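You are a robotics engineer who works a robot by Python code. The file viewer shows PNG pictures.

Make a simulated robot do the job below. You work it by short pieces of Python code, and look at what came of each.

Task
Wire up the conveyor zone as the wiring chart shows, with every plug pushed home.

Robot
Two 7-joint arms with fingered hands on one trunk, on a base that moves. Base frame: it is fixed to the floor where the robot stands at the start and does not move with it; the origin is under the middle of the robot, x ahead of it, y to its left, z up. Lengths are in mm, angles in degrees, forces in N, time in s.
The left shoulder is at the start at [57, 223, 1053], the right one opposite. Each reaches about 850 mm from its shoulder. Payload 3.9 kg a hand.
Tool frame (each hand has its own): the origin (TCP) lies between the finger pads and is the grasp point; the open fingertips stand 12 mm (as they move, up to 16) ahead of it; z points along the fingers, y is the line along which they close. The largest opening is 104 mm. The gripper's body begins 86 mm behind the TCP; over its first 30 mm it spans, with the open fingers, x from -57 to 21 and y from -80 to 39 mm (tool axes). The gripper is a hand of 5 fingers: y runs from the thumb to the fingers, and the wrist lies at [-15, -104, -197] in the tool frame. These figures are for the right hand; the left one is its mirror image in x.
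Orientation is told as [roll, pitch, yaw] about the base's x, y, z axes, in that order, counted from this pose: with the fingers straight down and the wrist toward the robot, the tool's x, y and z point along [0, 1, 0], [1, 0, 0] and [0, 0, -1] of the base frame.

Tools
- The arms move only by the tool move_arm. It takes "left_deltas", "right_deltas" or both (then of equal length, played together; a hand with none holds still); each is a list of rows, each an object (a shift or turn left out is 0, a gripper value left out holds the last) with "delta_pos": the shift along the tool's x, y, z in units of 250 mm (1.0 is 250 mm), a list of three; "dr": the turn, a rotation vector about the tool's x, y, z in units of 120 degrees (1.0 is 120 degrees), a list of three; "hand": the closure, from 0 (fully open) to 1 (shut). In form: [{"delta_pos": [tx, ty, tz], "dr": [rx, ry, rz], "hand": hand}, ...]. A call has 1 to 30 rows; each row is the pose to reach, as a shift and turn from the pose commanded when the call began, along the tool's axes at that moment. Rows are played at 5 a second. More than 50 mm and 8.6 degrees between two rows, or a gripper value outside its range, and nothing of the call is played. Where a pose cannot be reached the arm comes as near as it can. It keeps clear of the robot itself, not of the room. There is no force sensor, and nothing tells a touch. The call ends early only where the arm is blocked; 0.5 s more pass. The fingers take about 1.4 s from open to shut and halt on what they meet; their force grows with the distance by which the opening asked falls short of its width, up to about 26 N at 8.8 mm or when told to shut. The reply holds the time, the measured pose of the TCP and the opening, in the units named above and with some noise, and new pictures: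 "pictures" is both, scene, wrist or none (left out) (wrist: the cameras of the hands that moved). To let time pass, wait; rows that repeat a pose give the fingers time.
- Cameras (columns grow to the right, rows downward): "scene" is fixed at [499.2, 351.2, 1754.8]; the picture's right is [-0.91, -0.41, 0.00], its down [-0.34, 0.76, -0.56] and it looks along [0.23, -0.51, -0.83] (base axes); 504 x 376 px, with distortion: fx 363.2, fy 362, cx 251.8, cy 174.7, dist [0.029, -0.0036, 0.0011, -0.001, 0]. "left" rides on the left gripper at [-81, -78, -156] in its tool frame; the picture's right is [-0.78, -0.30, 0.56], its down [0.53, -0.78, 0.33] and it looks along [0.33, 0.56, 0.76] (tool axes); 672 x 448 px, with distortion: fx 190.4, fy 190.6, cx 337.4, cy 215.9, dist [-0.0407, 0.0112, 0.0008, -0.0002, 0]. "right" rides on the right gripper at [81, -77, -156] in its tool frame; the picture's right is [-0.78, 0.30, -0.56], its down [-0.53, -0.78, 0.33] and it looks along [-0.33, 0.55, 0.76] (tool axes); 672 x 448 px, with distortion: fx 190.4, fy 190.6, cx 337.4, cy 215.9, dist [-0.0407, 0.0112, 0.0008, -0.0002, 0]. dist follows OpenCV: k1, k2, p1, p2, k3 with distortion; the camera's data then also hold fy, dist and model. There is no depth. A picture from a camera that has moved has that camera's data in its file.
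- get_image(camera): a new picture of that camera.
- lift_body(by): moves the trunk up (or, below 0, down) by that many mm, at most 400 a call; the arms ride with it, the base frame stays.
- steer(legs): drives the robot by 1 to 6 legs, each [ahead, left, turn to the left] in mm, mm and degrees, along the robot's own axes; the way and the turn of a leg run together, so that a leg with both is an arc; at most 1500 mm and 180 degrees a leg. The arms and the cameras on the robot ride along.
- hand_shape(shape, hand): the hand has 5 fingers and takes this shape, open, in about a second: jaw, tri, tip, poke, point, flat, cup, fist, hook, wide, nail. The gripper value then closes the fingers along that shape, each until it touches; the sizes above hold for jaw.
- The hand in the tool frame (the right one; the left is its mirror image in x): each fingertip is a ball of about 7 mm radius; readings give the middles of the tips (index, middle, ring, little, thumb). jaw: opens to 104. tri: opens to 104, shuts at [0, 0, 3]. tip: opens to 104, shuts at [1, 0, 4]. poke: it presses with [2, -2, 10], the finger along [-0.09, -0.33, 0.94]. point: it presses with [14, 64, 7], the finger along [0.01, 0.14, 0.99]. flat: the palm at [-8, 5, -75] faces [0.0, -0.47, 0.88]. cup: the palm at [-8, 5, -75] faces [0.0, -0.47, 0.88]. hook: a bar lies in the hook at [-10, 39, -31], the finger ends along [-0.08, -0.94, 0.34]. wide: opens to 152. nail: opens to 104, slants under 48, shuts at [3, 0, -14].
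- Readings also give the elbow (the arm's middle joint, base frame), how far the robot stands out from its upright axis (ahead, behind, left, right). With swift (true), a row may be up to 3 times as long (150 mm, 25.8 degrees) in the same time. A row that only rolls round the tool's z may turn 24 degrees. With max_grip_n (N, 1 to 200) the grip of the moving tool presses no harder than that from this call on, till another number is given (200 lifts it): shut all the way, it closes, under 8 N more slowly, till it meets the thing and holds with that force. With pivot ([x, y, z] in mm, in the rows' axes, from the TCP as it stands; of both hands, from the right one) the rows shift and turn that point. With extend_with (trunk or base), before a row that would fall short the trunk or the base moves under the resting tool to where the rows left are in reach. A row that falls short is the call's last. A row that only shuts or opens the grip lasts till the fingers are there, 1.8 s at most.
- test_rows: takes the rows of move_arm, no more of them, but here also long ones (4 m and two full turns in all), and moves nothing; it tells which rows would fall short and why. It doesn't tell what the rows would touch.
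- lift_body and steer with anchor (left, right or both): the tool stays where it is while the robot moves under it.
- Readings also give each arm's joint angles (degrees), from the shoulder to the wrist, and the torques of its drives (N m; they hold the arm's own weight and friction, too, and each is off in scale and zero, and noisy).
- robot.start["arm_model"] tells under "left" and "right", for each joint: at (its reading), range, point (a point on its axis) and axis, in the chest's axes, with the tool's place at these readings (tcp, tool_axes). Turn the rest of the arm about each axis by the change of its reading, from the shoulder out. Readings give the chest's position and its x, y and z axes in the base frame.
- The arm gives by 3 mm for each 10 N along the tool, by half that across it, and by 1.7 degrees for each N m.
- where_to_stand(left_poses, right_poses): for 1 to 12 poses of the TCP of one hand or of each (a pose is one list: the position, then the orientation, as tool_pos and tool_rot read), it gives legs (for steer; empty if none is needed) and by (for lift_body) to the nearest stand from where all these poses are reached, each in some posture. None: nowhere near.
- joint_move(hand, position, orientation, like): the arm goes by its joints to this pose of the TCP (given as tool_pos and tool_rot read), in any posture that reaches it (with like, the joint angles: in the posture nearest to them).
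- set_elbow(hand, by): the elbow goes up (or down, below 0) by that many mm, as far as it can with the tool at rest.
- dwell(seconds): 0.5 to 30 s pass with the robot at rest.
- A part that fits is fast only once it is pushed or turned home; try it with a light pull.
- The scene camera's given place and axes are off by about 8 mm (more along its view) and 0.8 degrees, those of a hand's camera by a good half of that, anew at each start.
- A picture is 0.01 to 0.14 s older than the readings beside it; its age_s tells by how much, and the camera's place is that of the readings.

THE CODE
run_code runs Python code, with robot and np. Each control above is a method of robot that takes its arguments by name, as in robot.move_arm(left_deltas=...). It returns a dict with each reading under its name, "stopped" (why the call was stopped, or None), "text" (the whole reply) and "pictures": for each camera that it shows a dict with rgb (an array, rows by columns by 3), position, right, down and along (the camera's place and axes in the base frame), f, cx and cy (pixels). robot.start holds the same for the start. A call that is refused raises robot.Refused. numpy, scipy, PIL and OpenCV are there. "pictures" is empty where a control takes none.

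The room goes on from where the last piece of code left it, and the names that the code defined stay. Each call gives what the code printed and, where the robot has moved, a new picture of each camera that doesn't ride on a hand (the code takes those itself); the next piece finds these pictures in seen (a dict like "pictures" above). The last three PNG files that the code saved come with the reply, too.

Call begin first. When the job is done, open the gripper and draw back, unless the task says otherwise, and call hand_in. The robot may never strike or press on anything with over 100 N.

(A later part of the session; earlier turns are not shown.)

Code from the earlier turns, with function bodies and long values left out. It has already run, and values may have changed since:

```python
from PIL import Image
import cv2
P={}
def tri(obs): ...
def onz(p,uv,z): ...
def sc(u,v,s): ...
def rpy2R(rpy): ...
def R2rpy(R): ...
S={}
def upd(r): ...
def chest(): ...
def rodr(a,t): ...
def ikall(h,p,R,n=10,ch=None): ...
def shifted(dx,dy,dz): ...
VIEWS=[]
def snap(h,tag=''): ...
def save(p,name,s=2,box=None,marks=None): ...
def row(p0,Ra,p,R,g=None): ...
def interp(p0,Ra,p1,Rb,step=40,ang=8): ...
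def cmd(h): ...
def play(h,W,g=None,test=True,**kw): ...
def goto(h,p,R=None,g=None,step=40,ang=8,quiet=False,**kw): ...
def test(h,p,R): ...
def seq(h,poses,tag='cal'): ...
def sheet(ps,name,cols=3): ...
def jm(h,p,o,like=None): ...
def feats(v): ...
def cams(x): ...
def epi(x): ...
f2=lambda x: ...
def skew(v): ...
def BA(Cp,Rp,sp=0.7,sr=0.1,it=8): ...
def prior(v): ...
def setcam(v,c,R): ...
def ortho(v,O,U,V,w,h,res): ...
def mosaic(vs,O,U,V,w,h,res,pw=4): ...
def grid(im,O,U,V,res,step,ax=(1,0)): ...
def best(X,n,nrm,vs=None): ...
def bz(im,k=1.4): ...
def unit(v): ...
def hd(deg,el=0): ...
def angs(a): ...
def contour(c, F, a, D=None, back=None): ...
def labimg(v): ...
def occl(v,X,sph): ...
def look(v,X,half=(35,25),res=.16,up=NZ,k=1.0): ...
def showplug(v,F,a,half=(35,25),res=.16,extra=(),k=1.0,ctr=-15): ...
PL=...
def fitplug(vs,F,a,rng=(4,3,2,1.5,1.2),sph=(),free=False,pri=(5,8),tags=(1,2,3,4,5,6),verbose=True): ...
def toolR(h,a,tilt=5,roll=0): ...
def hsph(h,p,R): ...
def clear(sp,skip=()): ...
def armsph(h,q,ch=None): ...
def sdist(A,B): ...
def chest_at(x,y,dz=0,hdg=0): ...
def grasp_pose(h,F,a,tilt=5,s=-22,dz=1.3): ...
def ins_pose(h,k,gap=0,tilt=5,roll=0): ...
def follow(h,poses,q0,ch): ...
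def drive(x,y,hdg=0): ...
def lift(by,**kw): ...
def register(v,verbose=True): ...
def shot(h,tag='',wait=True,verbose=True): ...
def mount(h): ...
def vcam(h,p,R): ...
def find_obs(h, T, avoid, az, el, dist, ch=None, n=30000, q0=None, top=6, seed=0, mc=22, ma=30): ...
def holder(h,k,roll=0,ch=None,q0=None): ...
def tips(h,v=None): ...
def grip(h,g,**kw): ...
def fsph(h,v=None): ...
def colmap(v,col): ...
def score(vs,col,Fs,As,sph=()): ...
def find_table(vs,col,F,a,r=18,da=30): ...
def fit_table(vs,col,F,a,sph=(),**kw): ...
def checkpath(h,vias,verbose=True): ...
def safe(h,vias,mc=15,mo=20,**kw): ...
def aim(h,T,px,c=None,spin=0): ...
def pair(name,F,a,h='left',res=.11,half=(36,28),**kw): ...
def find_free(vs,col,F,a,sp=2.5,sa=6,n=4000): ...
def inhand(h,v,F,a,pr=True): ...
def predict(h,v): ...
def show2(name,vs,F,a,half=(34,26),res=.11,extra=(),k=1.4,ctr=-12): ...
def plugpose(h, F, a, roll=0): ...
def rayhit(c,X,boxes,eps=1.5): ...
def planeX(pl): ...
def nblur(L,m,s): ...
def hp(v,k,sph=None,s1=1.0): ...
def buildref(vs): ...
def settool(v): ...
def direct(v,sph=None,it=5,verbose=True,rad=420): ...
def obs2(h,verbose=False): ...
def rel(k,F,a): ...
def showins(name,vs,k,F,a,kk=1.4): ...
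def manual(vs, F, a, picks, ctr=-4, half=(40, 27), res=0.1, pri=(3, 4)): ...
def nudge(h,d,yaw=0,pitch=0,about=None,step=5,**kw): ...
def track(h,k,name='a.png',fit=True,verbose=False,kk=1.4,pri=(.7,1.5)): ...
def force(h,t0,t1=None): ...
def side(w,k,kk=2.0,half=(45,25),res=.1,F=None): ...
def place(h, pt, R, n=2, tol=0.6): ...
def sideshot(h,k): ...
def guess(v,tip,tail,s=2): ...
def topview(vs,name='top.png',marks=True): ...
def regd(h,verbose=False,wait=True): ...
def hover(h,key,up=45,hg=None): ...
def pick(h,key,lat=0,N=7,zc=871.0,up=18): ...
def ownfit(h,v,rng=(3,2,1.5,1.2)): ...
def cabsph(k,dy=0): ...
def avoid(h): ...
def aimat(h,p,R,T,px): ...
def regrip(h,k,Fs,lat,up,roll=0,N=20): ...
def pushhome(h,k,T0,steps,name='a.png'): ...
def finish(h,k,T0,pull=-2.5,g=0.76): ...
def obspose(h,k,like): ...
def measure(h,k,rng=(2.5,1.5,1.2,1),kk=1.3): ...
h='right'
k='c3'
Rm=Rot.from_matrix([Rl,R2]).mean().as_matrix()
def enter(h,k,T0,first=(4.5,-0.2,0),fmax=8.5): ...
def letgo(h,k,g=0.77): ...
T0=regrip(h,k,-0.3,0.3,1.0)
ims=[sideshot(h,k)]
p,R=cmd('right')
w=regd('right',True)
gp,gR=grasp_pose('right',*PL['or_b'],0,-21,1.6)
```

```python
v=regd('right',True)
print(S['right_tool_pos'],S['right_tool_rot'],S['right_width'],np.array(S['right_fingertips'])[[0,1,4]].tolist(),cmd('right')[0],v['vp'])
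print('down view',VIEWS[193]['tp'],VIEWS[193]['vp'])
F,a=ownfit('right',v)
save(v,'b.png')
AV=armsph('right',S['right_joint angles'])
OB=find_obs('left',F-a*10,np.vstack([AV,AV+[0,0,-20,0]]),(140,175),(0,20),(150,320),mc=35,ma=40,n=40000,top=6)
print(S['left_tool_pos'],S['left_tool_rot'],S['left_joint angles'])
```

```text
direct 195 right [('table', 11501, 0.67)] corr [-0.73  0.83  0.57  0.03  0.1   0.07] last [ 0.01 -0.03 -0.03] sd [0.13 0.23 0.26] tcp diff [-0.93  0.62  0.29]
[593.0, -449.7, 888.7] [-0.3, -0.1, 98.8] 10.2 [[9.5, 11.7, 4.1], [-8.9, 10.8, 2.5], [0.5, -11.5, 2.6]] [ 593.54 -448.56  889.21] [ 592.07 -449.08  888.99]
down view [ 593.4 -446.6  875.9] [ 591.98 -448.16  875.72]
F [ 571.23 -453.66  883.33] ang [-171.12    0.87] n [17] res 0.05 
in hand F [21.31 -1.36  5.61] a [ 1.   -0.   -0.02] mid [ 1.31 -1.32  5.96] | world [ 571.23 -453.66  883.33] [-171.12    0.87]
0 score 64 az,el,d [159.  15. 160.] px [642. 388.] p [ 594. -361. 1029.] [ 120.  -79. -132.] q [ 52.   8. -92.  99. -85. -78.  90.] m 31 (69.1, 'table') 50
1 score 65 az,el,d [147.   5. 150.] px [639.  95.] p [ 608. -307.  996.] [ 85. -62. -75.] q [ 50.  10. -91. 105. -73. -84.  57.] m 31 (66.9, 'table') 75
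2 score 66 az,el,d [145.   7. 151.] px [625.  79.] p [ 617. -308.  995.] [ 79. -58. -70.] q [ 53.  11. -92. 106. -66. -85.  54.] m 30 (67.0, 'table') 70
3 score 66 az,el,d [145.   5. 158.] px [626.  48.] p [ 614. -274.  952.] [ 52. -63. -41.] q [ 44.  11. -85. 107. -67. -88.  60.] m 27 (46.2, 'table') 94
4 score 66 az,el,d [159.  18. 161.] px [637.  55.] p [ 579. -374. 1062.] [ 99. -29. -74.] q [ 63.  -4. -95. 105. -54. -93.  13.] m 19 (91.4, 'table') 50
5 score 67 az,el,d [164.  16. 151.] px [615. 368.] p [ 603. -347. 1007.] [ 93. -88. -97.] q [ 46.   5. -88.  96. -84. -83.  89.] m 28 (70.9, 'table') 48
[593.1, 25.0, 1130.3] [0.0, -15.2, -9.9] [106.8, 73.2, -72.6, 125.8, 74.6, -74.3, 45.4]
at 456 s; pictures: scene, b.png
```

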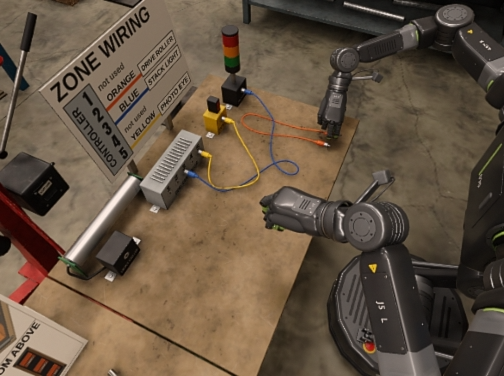

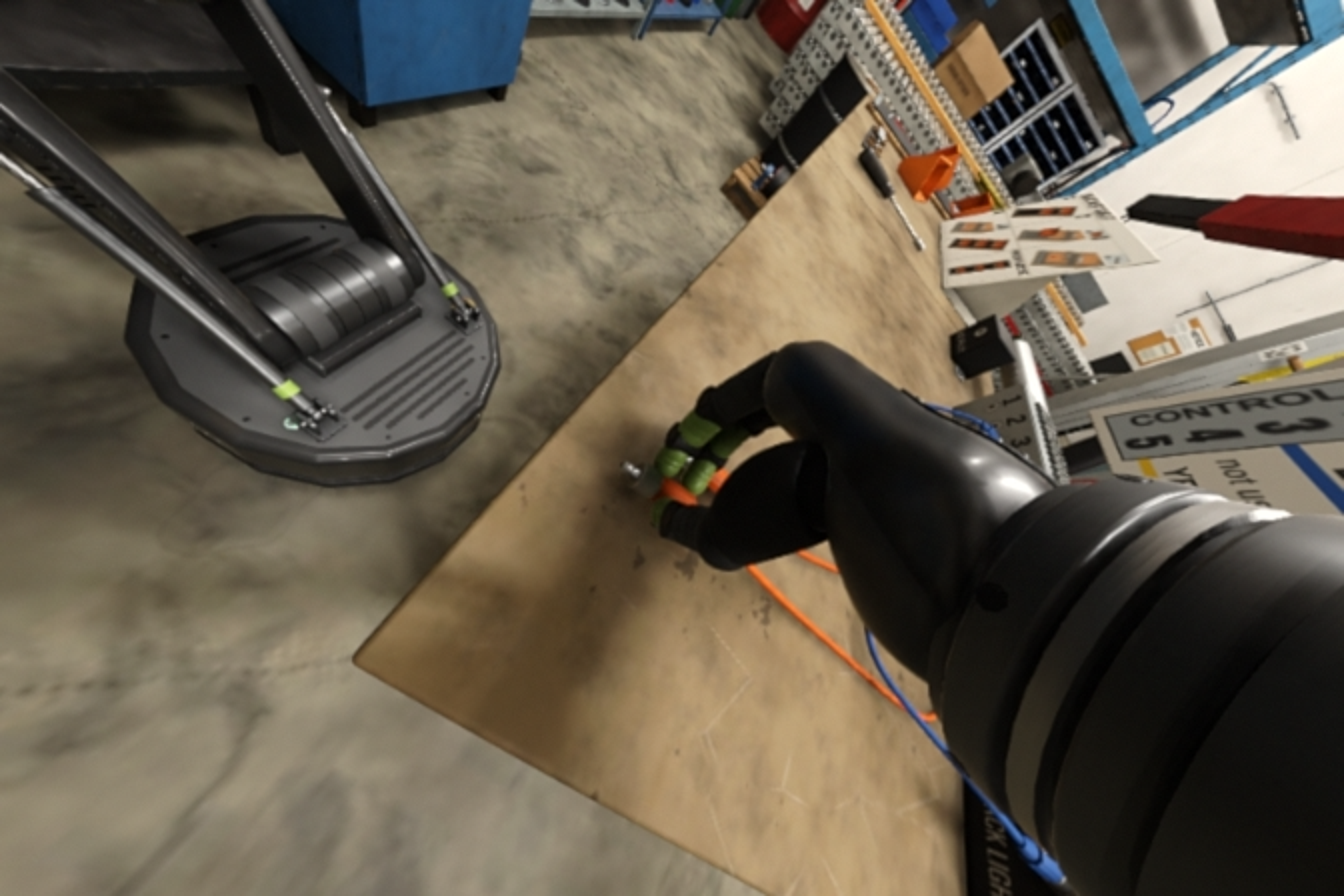

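```python
h='right'
p,R=cmd(h)
goto(h,p+[6,-22,-4],step=6)
goto(h,cmd(h)[0]+[0,0,-10],step=4)
grip(h,0.77)
v=regd(h,True); print(v['vp'])
Fg=v['vp']+v['vR']@[21,-1,0]; Fg[2]=867
PL['or_b']=fit_table([v],'or',Fg,PL['or_b'][1],sph=fsph(h,v),r=7,da=15)
Image.fromarray(showplug(v,*PL['or_b'],(50,36),.125,extra=tips(h,v),k=1.6)).save('b.png')
```

```text
right [ 599.3 -472.5  884.6] [-0.3, -0.1, 98.8] err [-0.24 -1.94 -0.61] 0.34 w 8.4 q [  94   55 -103   90  128  -65  -77] elb [ 376. -722. 1149.]
right [ 599.2 -471.6  875.7] [-0.3, -0.1, 98.8] err [-0.34 -1.04  0.49] 0.34 w 8.3 q [  93   55 -103   89  127  -64  -78] elb [ 372. -721. 1142.]
width 22.8 [[9.3, 18.0, 3.3], [-9.7, 19.2, 4.5], [0.3, -20.2, 2.9]]
direct 196 right [('table', 9506, 0.66)] corr [-0.45 -0.09 -0.12  0.03  0.07 -0.04] last [-0.  0.  0.] sd [0.17 0.26 0.31] tcp diff [-0.9  -0.12  0.14]
[ 598.4  -471.32  875.14]
coarse [ 578.15 -472.19  867.  ] -176.33576130751086 20.6
fine [ 577.59 -475.41  867.  ] [-170.45    0.  ]
at 460 s; pictures: scene, b.png
```

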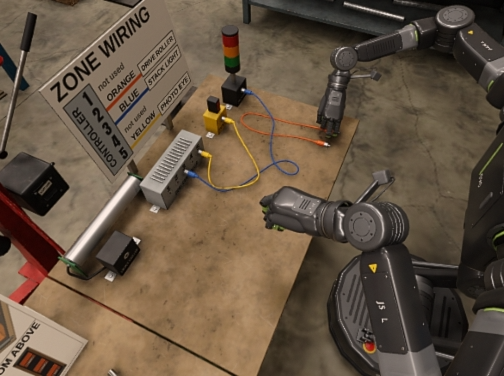

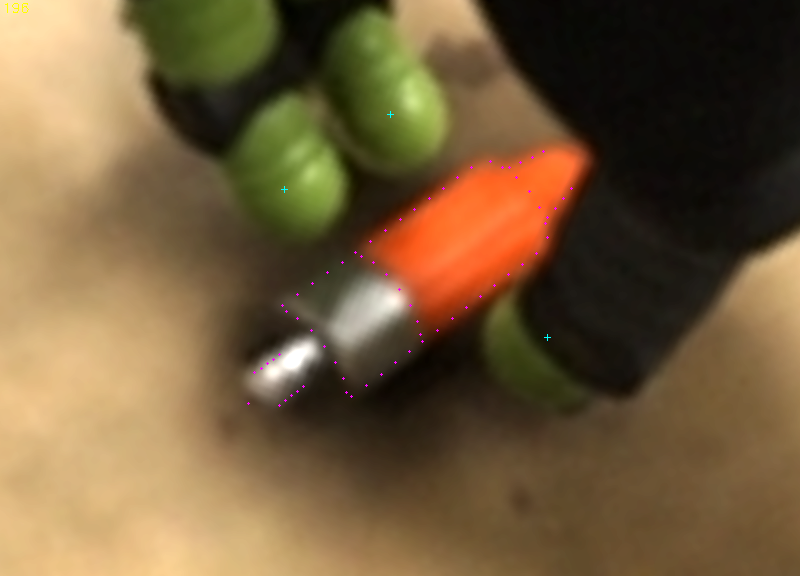

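```python
v=pick('right','or_b',zc=871.0)
```

```text
down force [-0.53  1.75 -4.48]
at [-0.09  0.13  0.22] 872.5248631373538
width 9.4 [[8.7, 12.6, 3.7], [-9.1, 11.0, 3.6], [0.3, -12.7, 3.2]]
w 10.0 [[7.4, 12.2, 4.0], [-9.1, 11.0, 3.6], [0.3, -12.7, 3.2]]
F [ 577.94 -476.34  884.11] ang [-171.48    0.94] n [10] res 0.11 
in hand F [20.34 -0.92  5.02] a [ 1.    0.01 -0.02] mid [ 0.34 -1.16  5.37] | world [ 577.94 -476.34  884.11] [-171.48    0.94]
at 465 s; pictures: scene, a.png
```

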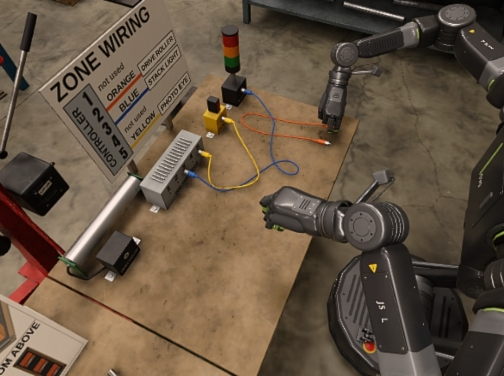

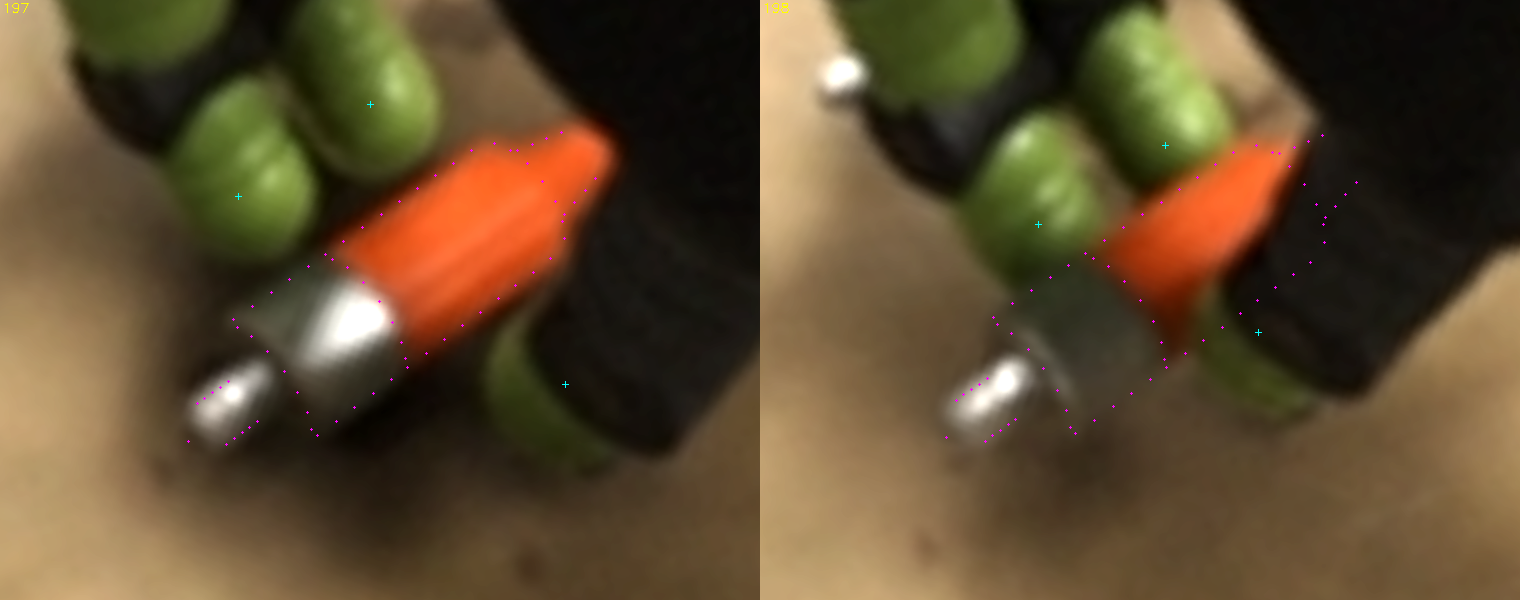

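```python
p,R=cmd(h)
W,c,o,ok=checkpath(h,[([545,-470,950],R),([520,-465,1100],R)])
if ok:
    play(h,interp(p,R,np.array([545,-470,950.]),R,15)+interp(np.array([545,-470,950.]),R,np.array([520,-465,1100.]),R,20))
print(S['right_tool_pos'],S['right_width'],S['right_joint angles'])
v=shot(h,verbose=False); s_=snap('scene'); save(s_,'a.png',5,(160,20,400,230)); save(v,'b.png')
```

```text
path n 7 env (38.4, 'table') other 376 margin 29 ikerr 0.0 q [112.  63. -86. 103. 134. -86. -53.] | every row is in reach
[518.1, -465.0, 1100.1] 10.0 [118.8, 63.0, -94.0, 103.6, 136.2, -83.7, -54.6]
at 468 s; pictures: scene, a.png, b.png
```

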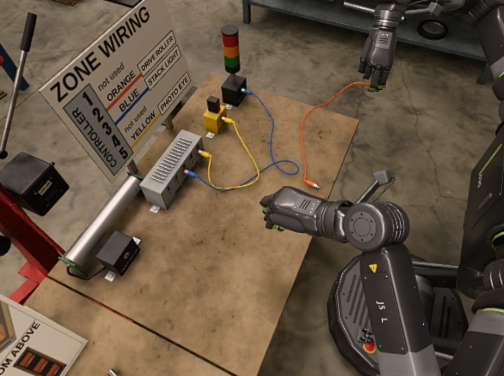

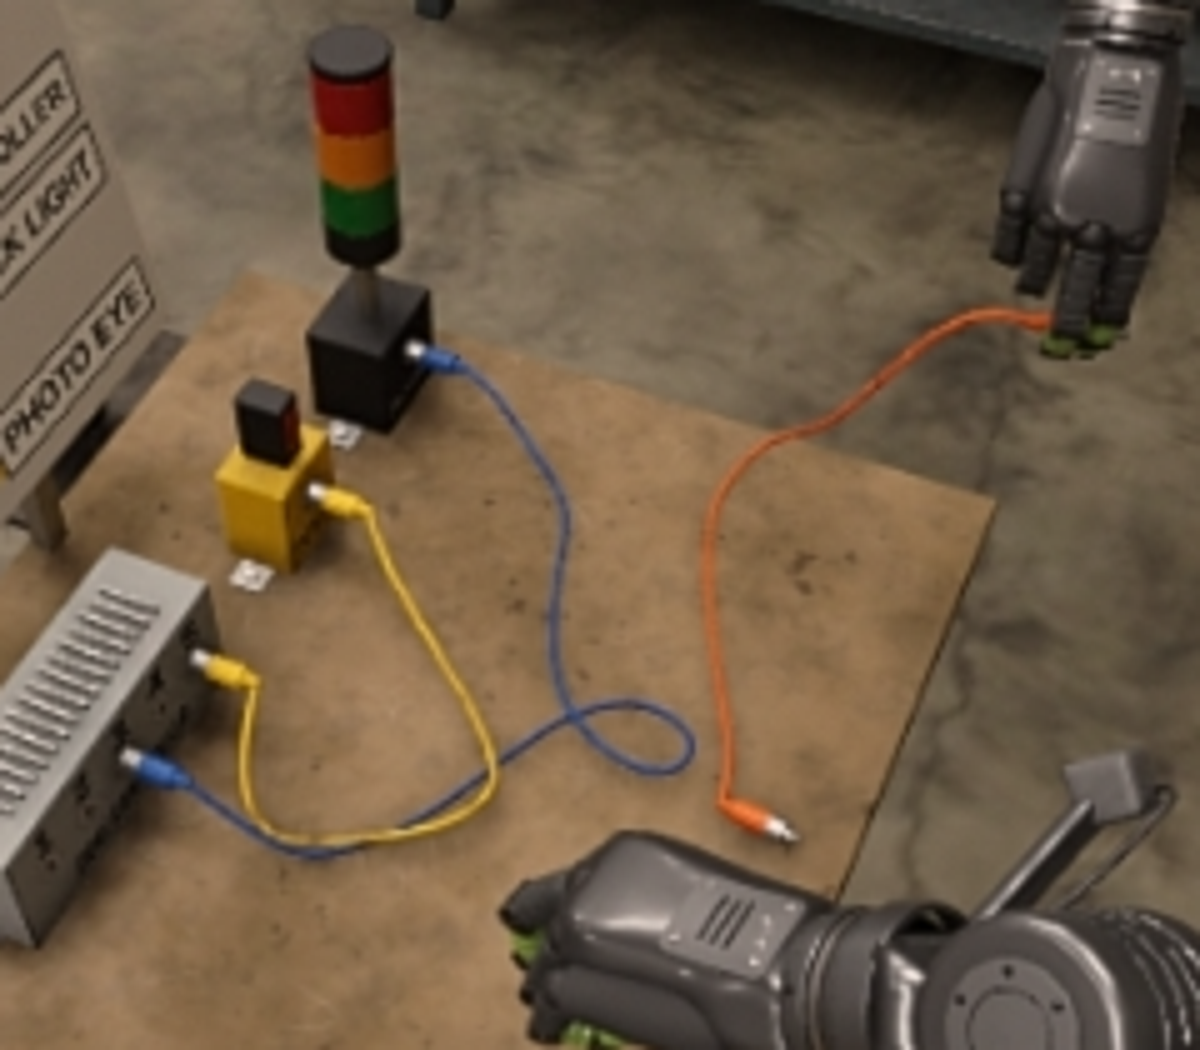

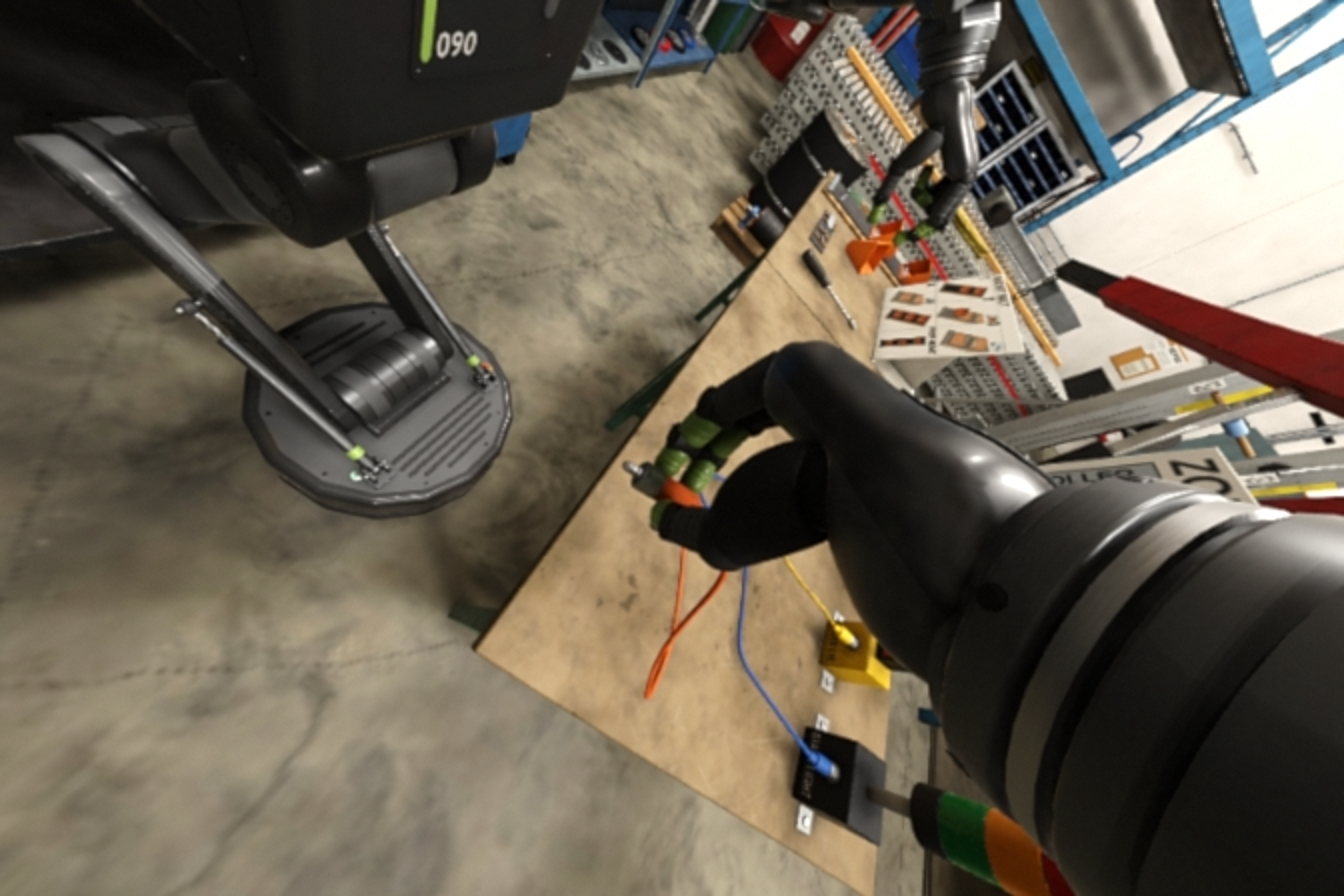

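```python
p,R=cmd(h)
safe(h,[([600,-400,1180],rpy2R([0,-10,70]))])
lift(105)
vias=[([660,-330,1390],rpy2R([-10,-35,35])),([690,-300,1500],rpy2R([0,-55,0]))]
checkpath(h,vias)
s_=snap('scene'); save(s_,'a.png',4,(160,0,440,260))
```

```text
path n 4 env (248.3, 'table') other 327 margin 28 ikerr 0.0 q [121.  54. -89.  94. 129. -69. -26.] | every row is in reach
right [599.4, -400.8, 1178.8] [-0.1, -10.0, 69.7] q [124.  54. -94.  96. 131. -66. -27.] [349.1, -721.0, 1255.8]
lift [113.7, -241.2, 1255.5] [1.0, 0.0, -0.0036] [-368.0, 23.0] [593.2, 25.2, 1234.7] [601.7, -399.8, 1283.5]
path n 11 env (360.6, 'tower') other 175 margin 29 ikerr 0.0 q [112.  24. -66.  98.  28. -86.  63.] | every row is in reach
at 472 s; pictures: scene, a.png
```

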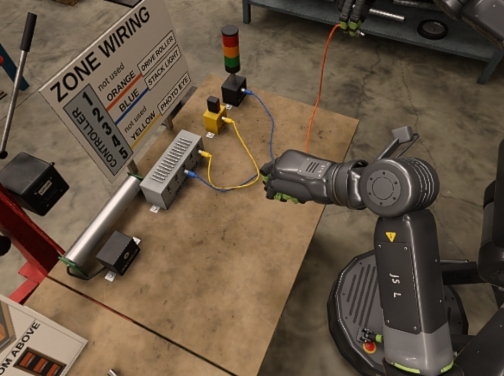

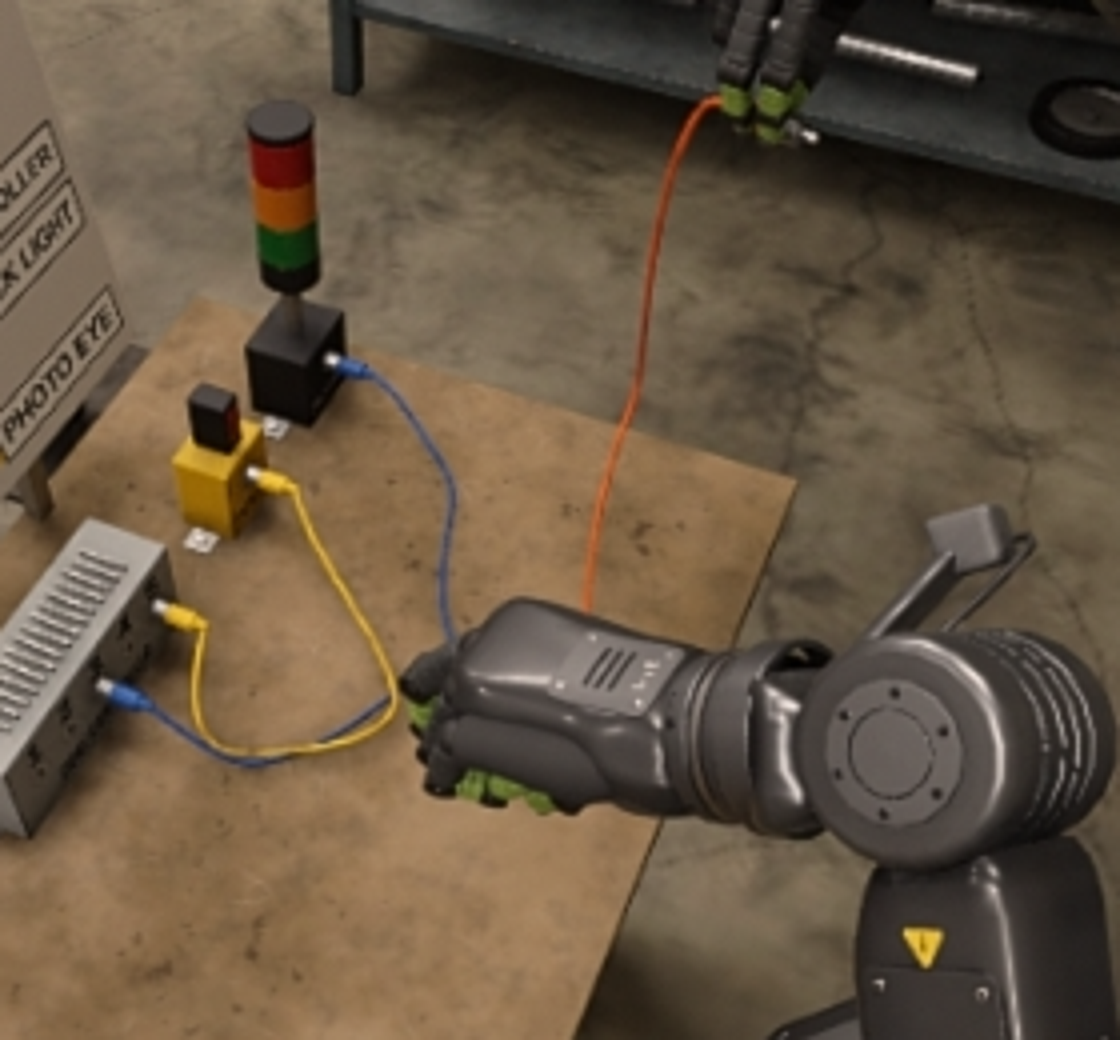

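```python
safe('left',[([560,190,1130],rpy2R([0,-15,-30]))])
pp=cmd(h);W=[]
for p_,R_ in vias: W+=interp(*pp,np.array(p_,float),R_,20,5); pp=(np.array(p_,float),R_)
play(h,W); print(S['right_tool_pos'],S['right_tool_rot'],S['right_width'],S['right_joint angles'])
w=shot('left',verbose=False); save(w,'b.png')
```

```text
path n 5 env (255.0, 'table') other 365 margin 22 ikerr 0.0 q [ 50.  99. -48. 106. 120. -43. -31.] | every row is in reach
left [559.3, 190.2, 1131.7] [0.3, -15.1, -30.1] q [ 50.  99. -47. 106. 120. -43. -31.] [133.6, 305.1, 1290.2]
[690.2, -300.0, 1498.1] [0.3, -55.0, -0.3] 9.8 [107.5, 21.6, -59.2, 98.9, 24.2, -88.4, 58.1]
at 479 s; pictures: scene, b.png
```

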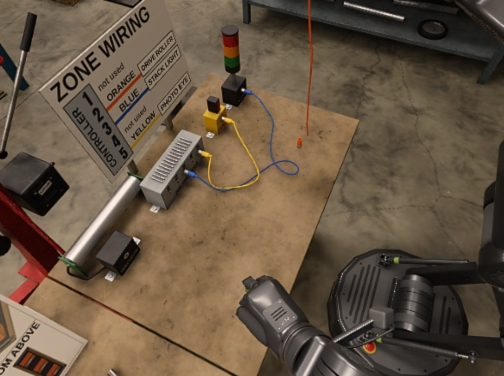

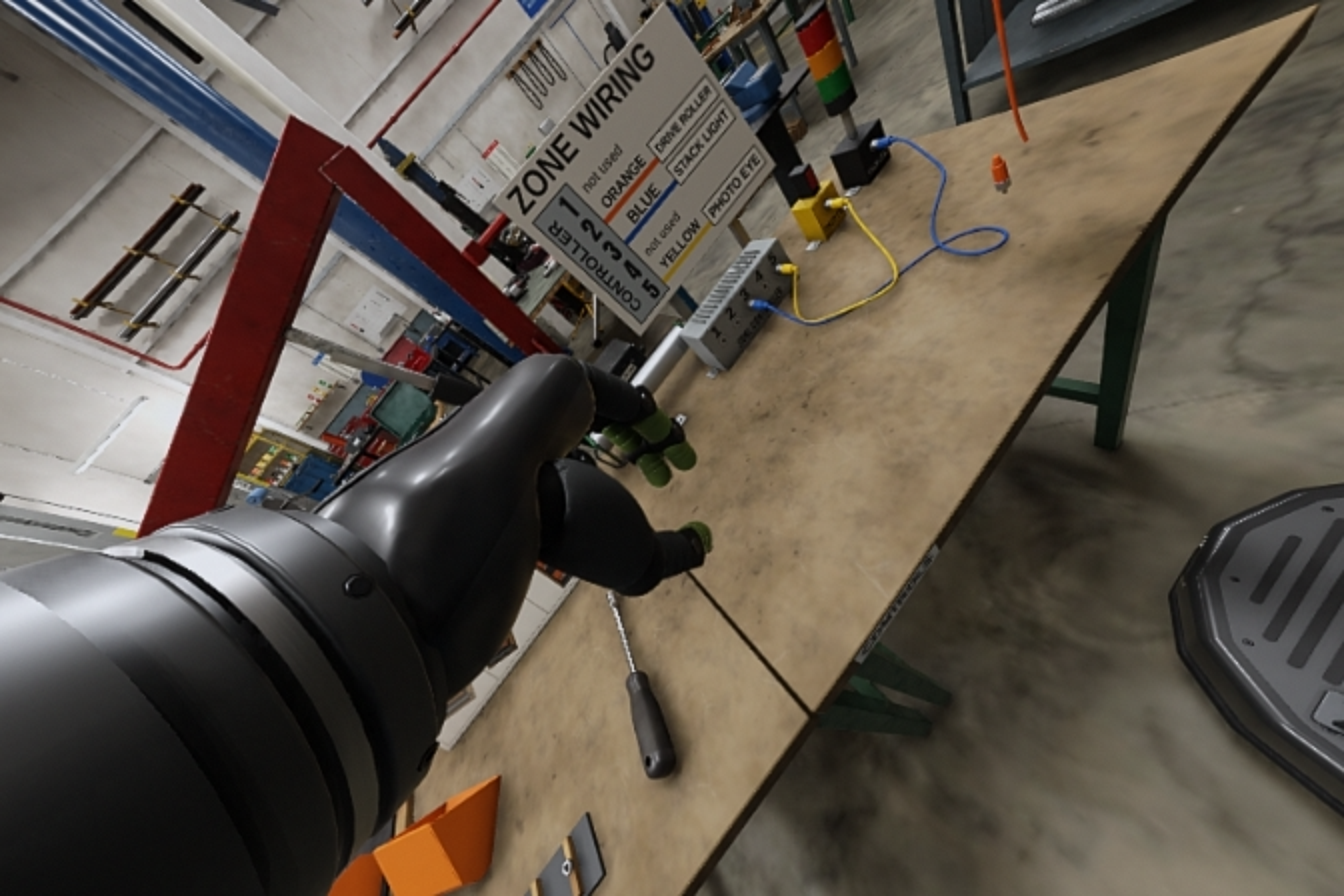

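```python
print('boom end',tri([(VIEWS[195],sc(1132,208,2)),(VIEWS[83],sc(370,395,2)),(P['left'],sc(226,426,2))]))
print('boom knee',tri([(VIEWS[24],sc(250,25,2)),(w,sc(305,135,2))]))
upd(robot.dwell(seconds=2))
w=shot('left',verbose=False,wait=False); s_=snap('scene')
def blob(v,box):
    m=colmap(v,'or')[0]; mm=np.zeros_like(m); mm[box[1]:box[3],box[0]:box[2]]=m[box[1]:box[3],box[0]:box[2]]
    g=cv2.GaussianBlur(mm,(0,0),1.5); y,x=np.unravel_index(g.argmax(),g.shape); return (x,y)
b1,b2=blob(w,(450,40,580,130)),blob(s_,(270,110,350,190)); print(b1,b2,tri([(w,b1),(s_,b2)]),S['right_width'])
save(w,'b.png',4,(400,0,640,200))
```

```text
boom end (array([1444.71, 1329.97, 1222.37]), array([ 7.56,  6.63, 10.15]))
boom knee (array([1458.62,   97.94, 1559.19]), array([0.49, 0.49]))
(np.int64(503), np.int64(81)) (np.int64(271), np.int64(143)) (array([ 689.44, -305.79,  928.76]), array([39.05, 39.05])) 9.8
at 484 s; pictures: scene, b.png
```

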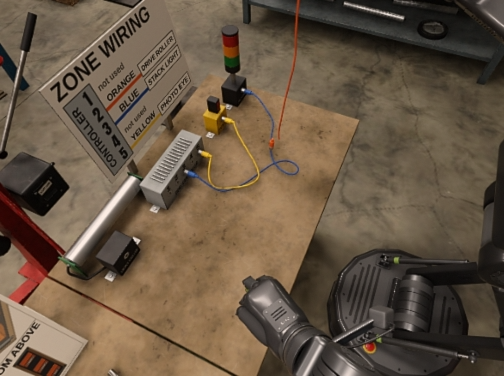

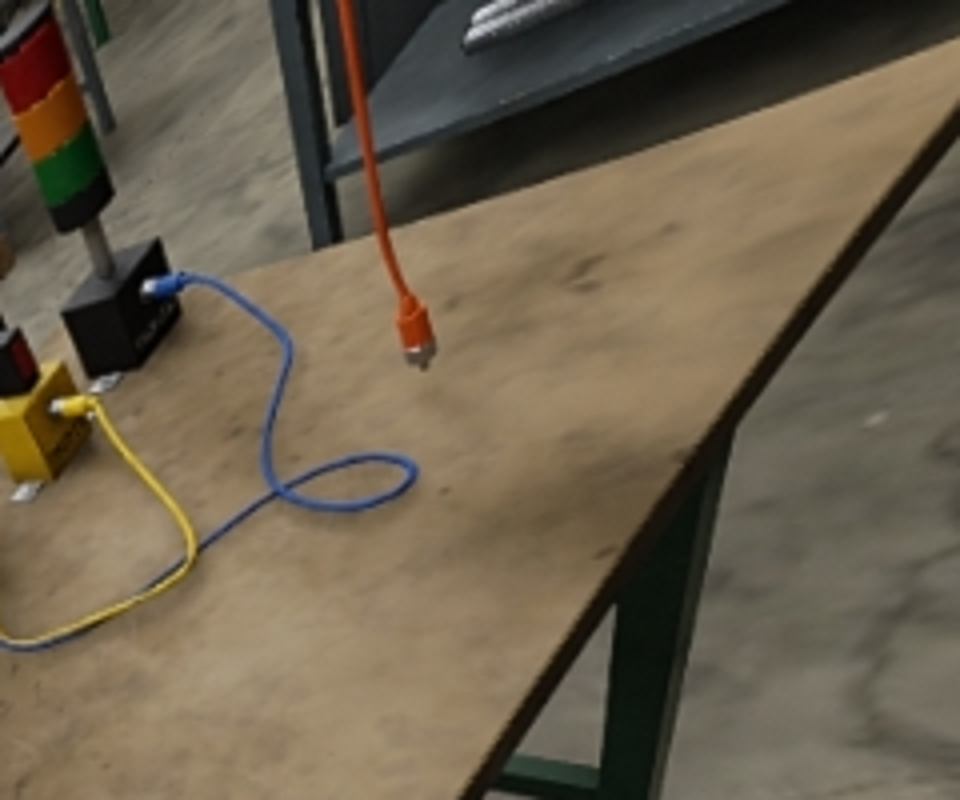

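```python
print('blue machine feet',onz(VIEWS[195],sc(365,125,2),0),onz(VIEWS[195],sc(505,100,2),0))
drive(140,230)
drive(215,230)
upd(robot.dwell(seconds=1.5))
w=shot('left',verbose=False,wait=False); save(w,'b.png'); print(S['right_width'])
```

```text
blue machine feet [-456.38  358.88    0.  ] [-438.89  944.95    0.  ]
base [138.3, 230.8, 0.3] [555.0, 661.7, 1131.9] [687.2, 172.2, 1498.7]
base [218.6, 227.3, 0.2] [635.4, 660.5, 1131.6] [768.7, 171.6, 1497.9]
0.0
at 494 s; pictures: scene, b.png
```

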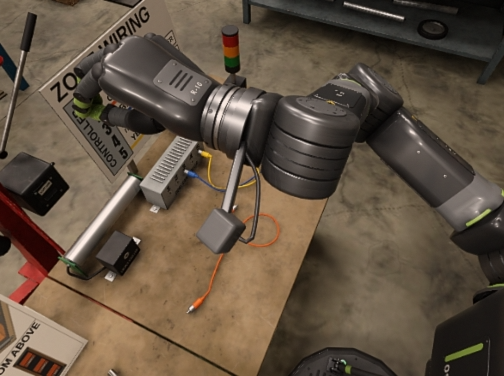

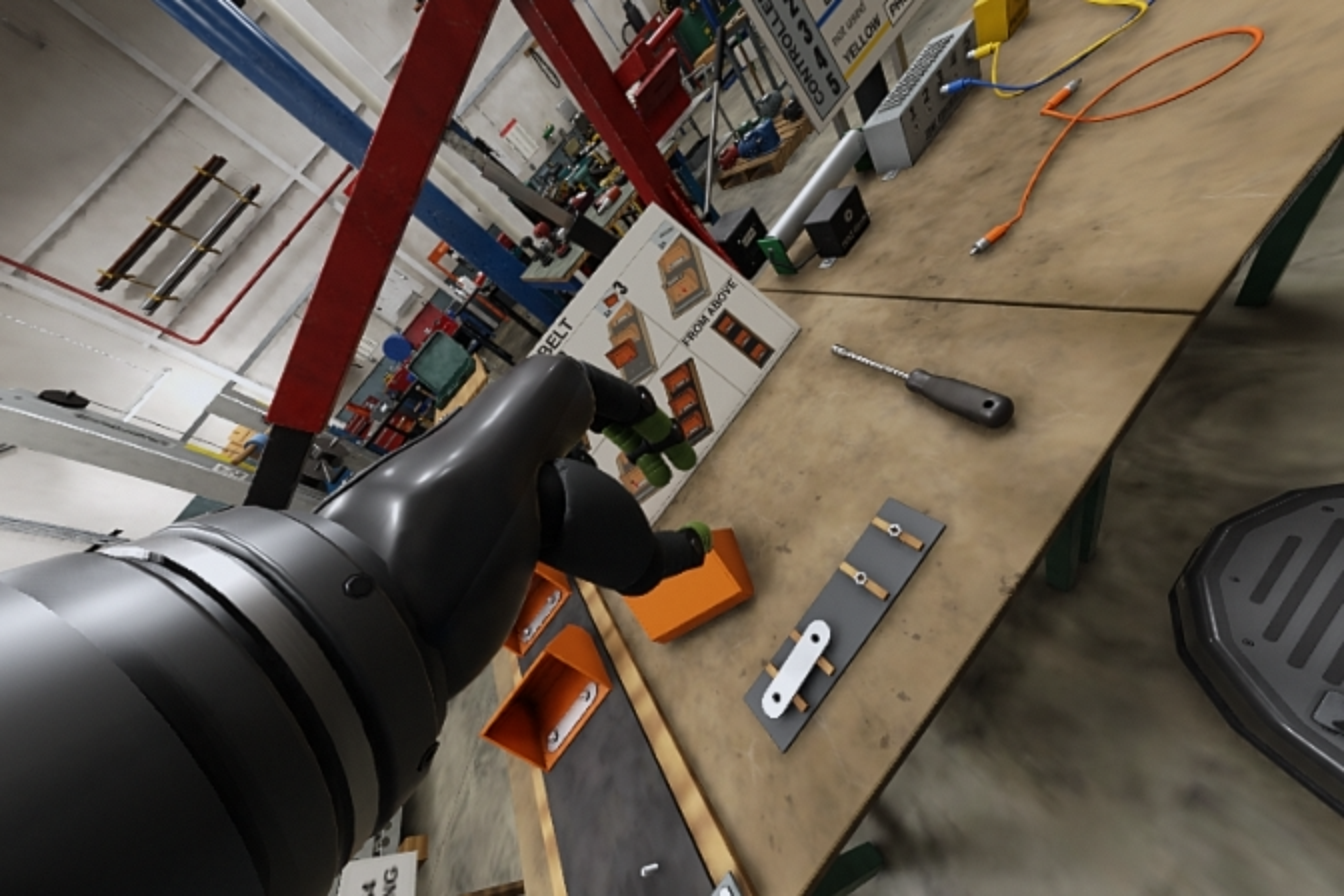

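```python
grip('right',0.76)
safe('right',[([740,60,1330],rpy2R([0,-30,0])),([720,-60,1200],rpy2R([0,-10,0]))])
lift(-105)
safe('left',[([700,420,1100],rpy2R([0,-15,-15]))])
v=regd('left',True);w=regd('right',True,wait=False); topview([v,w]); save(w,'b.png')
```

```text
width 24.1 [[8.4, 18.9, 3.7], [-8.5, 20.4, 3.4], [0.8, -19.5, 3.0]]
path n 11 env (309.8, 'ctrl') other 425 margin 24 ikerr 0.0 q [ 90.  64. -67. 112.  64. -79.  47.] | every row is in reach
right [719.7, -57.4, 1200.7] [0.1, -10.1, 0.3] q [ 78.  60. -51. 113.  61. -86.  44.] [405.3, -273.6, 1228.4]
lift [205.3, 228.4, 1148.7] [0.9982, 0.0048, -0.06] [-265.0, 127.0] [630.3, 660.3, 1028.3] [718.7, -58.2, 1095.7]
path n 7 env (161.8, 'chart2') other 281 margin 20 ikerr 0.0 q [ 74.  50. -41. 123.  58. -89.  42.] | every row is in reach
left [702.4, 418.8, 1098.9] [0.0, -15.1, -15.0] q [ 72.  50. -40. 123.  58. -89.  41.] [454.1, 695.7, 1083.5]
direct 206 left [('table', 4782, 0.89)] corr [ 0.5  -0.37 -0.54 -0.05  0.    0.03] last [ 0. -0. -0.] sd [0.65 0.63 0.54] tcp diff [ 0.56 -0.34  0.57]
direct 207 right [('table', 14641, 0.85)] corr [ 0.8  -0.72  0.01  0.13  0.12 -0.03] last [0. 0. 0.] sd [0.4  0.36 0.12] tcp diff [ 0.71 -0.86  0.33]
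at 503 s; pictures: scene, top.png, b.png
```

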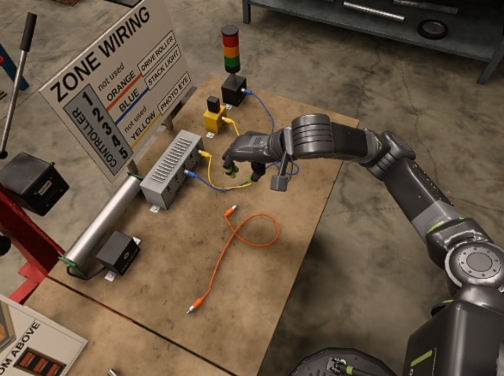

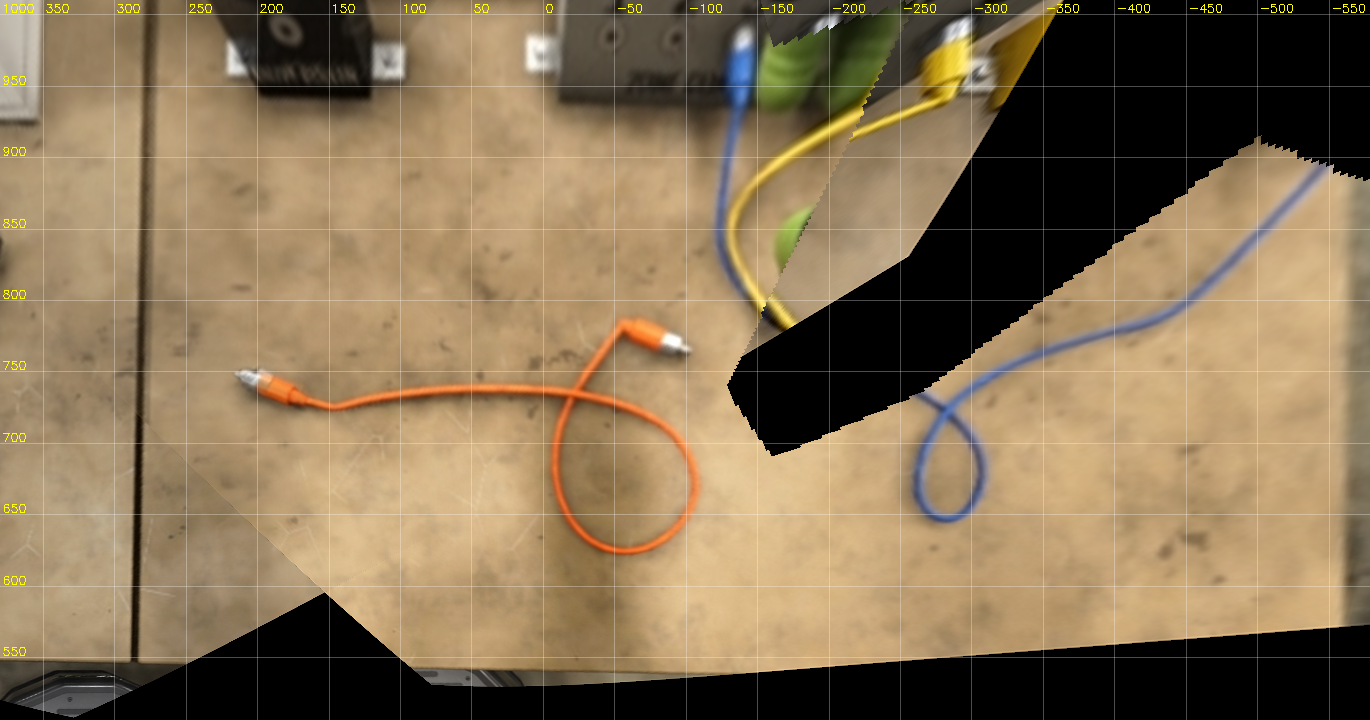

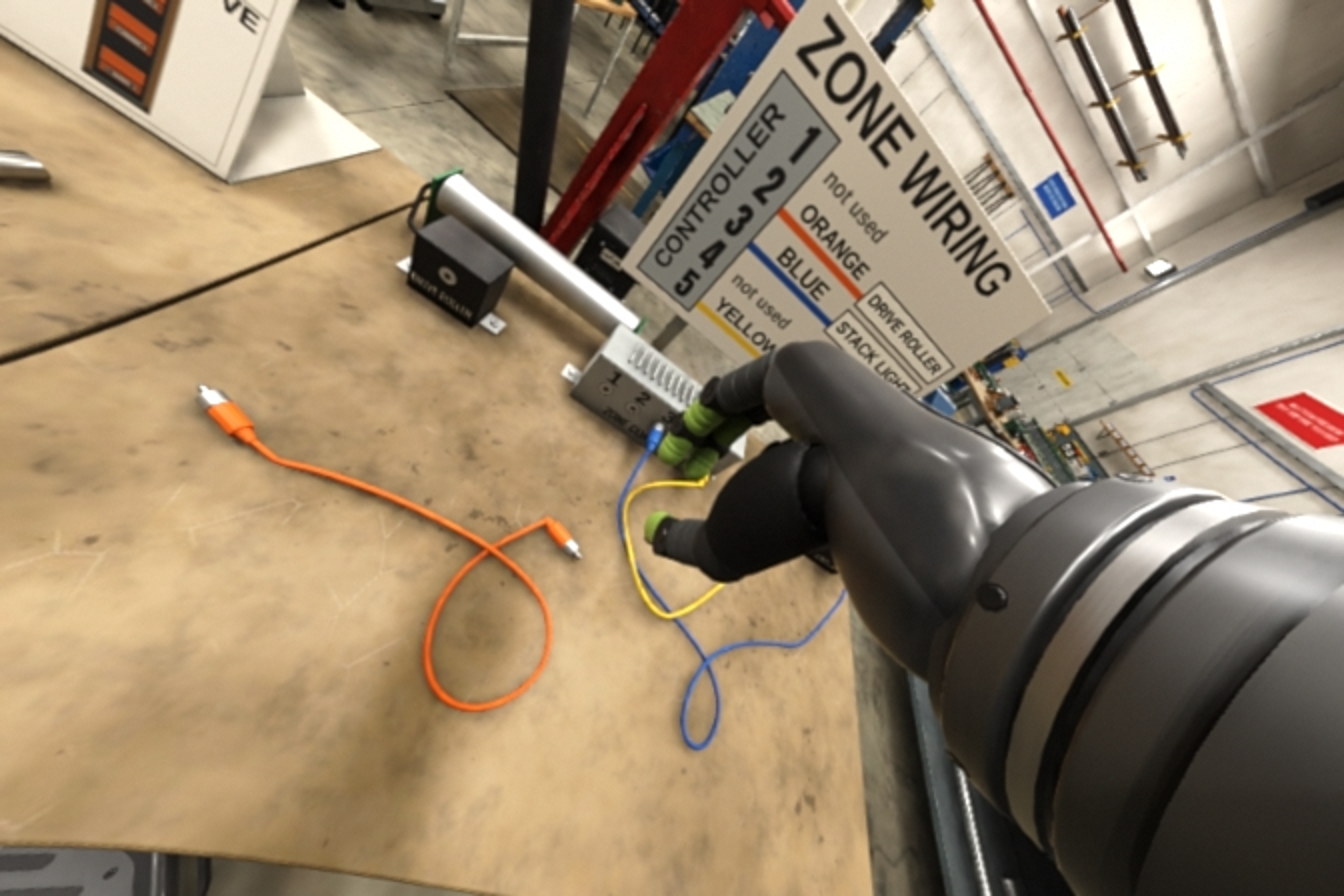

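```python
PL['or_a']=fit_table([w],'or',*guess(w,(581,558),(548,520)),r=7,da=15)
PL['or_b']=fit_table([w],'or',*guess(w,(200,386),(255,442)),r=7,da=15)
drive(215,-375)
drive(285,-375)
print(follow('left',[cmd('left'),grasp_pose('left',*PL['or_a'],0,-21,2),ins_pose('left','c2',40,0),ins_pose('left','c2',0,2)],S['left_joint angles'],chest()))
v=hover('left','or_a'); save(v,'b.png')
```

```text
coarse [768.04 -93.17 867.  ] -107.27200645760338 20.4
fine [766.2  -92.88 867.  ] [-112.76    0.  ]
coarse [746.18 205.67 867.  ] 64.9865730068239 22.5
fine [744.46 205.59 867.  ] [68.81  0.  ]
base [217.0, -370.3, -0.1] [700.4, -180.1, 1098.4] [717.5, -658.7, 1095.2]
base [278.4, -370.7, 0.2] [770.9, -181.6, 1098.0] [786.2, -661.5, 1093.4]
[([86, 57, -57, 122, 62, -79, 47], 21, 0), ([65, 68, -70, 108, 67, -51, 19], 36, 0), ([96, 27, -103, 65, 68, -102, 126], 12, 0), ([96, 20, -106, 51, 69, -97, 120], 18, 0)]
path n 7 env (46.3, 'table') other 310 margin 23 ikerr 0.0 q [ 54.  65. -47. 109.  68. -65.  15.] | every row is in reach
left [772.7, -72.7, 918.6] [0.1, 0.1, -22.8] q [ 49.  63. -40. 109.  67. -68.  14.] [430.2, 135.8, 1046.2]
direct 208 left [('table', 26047, 0.76), ('ctrl', 9566, 0.6), ('photo', 3623, 0.32)] corr [-0.07 -0.69  0.03  0.03  0.04  0.03] last [ 0.01 -0.    0.  ] sd [0.08 0.07 0.05] tcp diff [ 0.65 -0.41  0.88]
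coarse [767.43 -94.83 867.  ] -107.76393595549719 23.0
fine [765.66 -93.66 867.  ] [-112.87    0.  ]
at 511 s; pictures: scene, a.png, b.png
```

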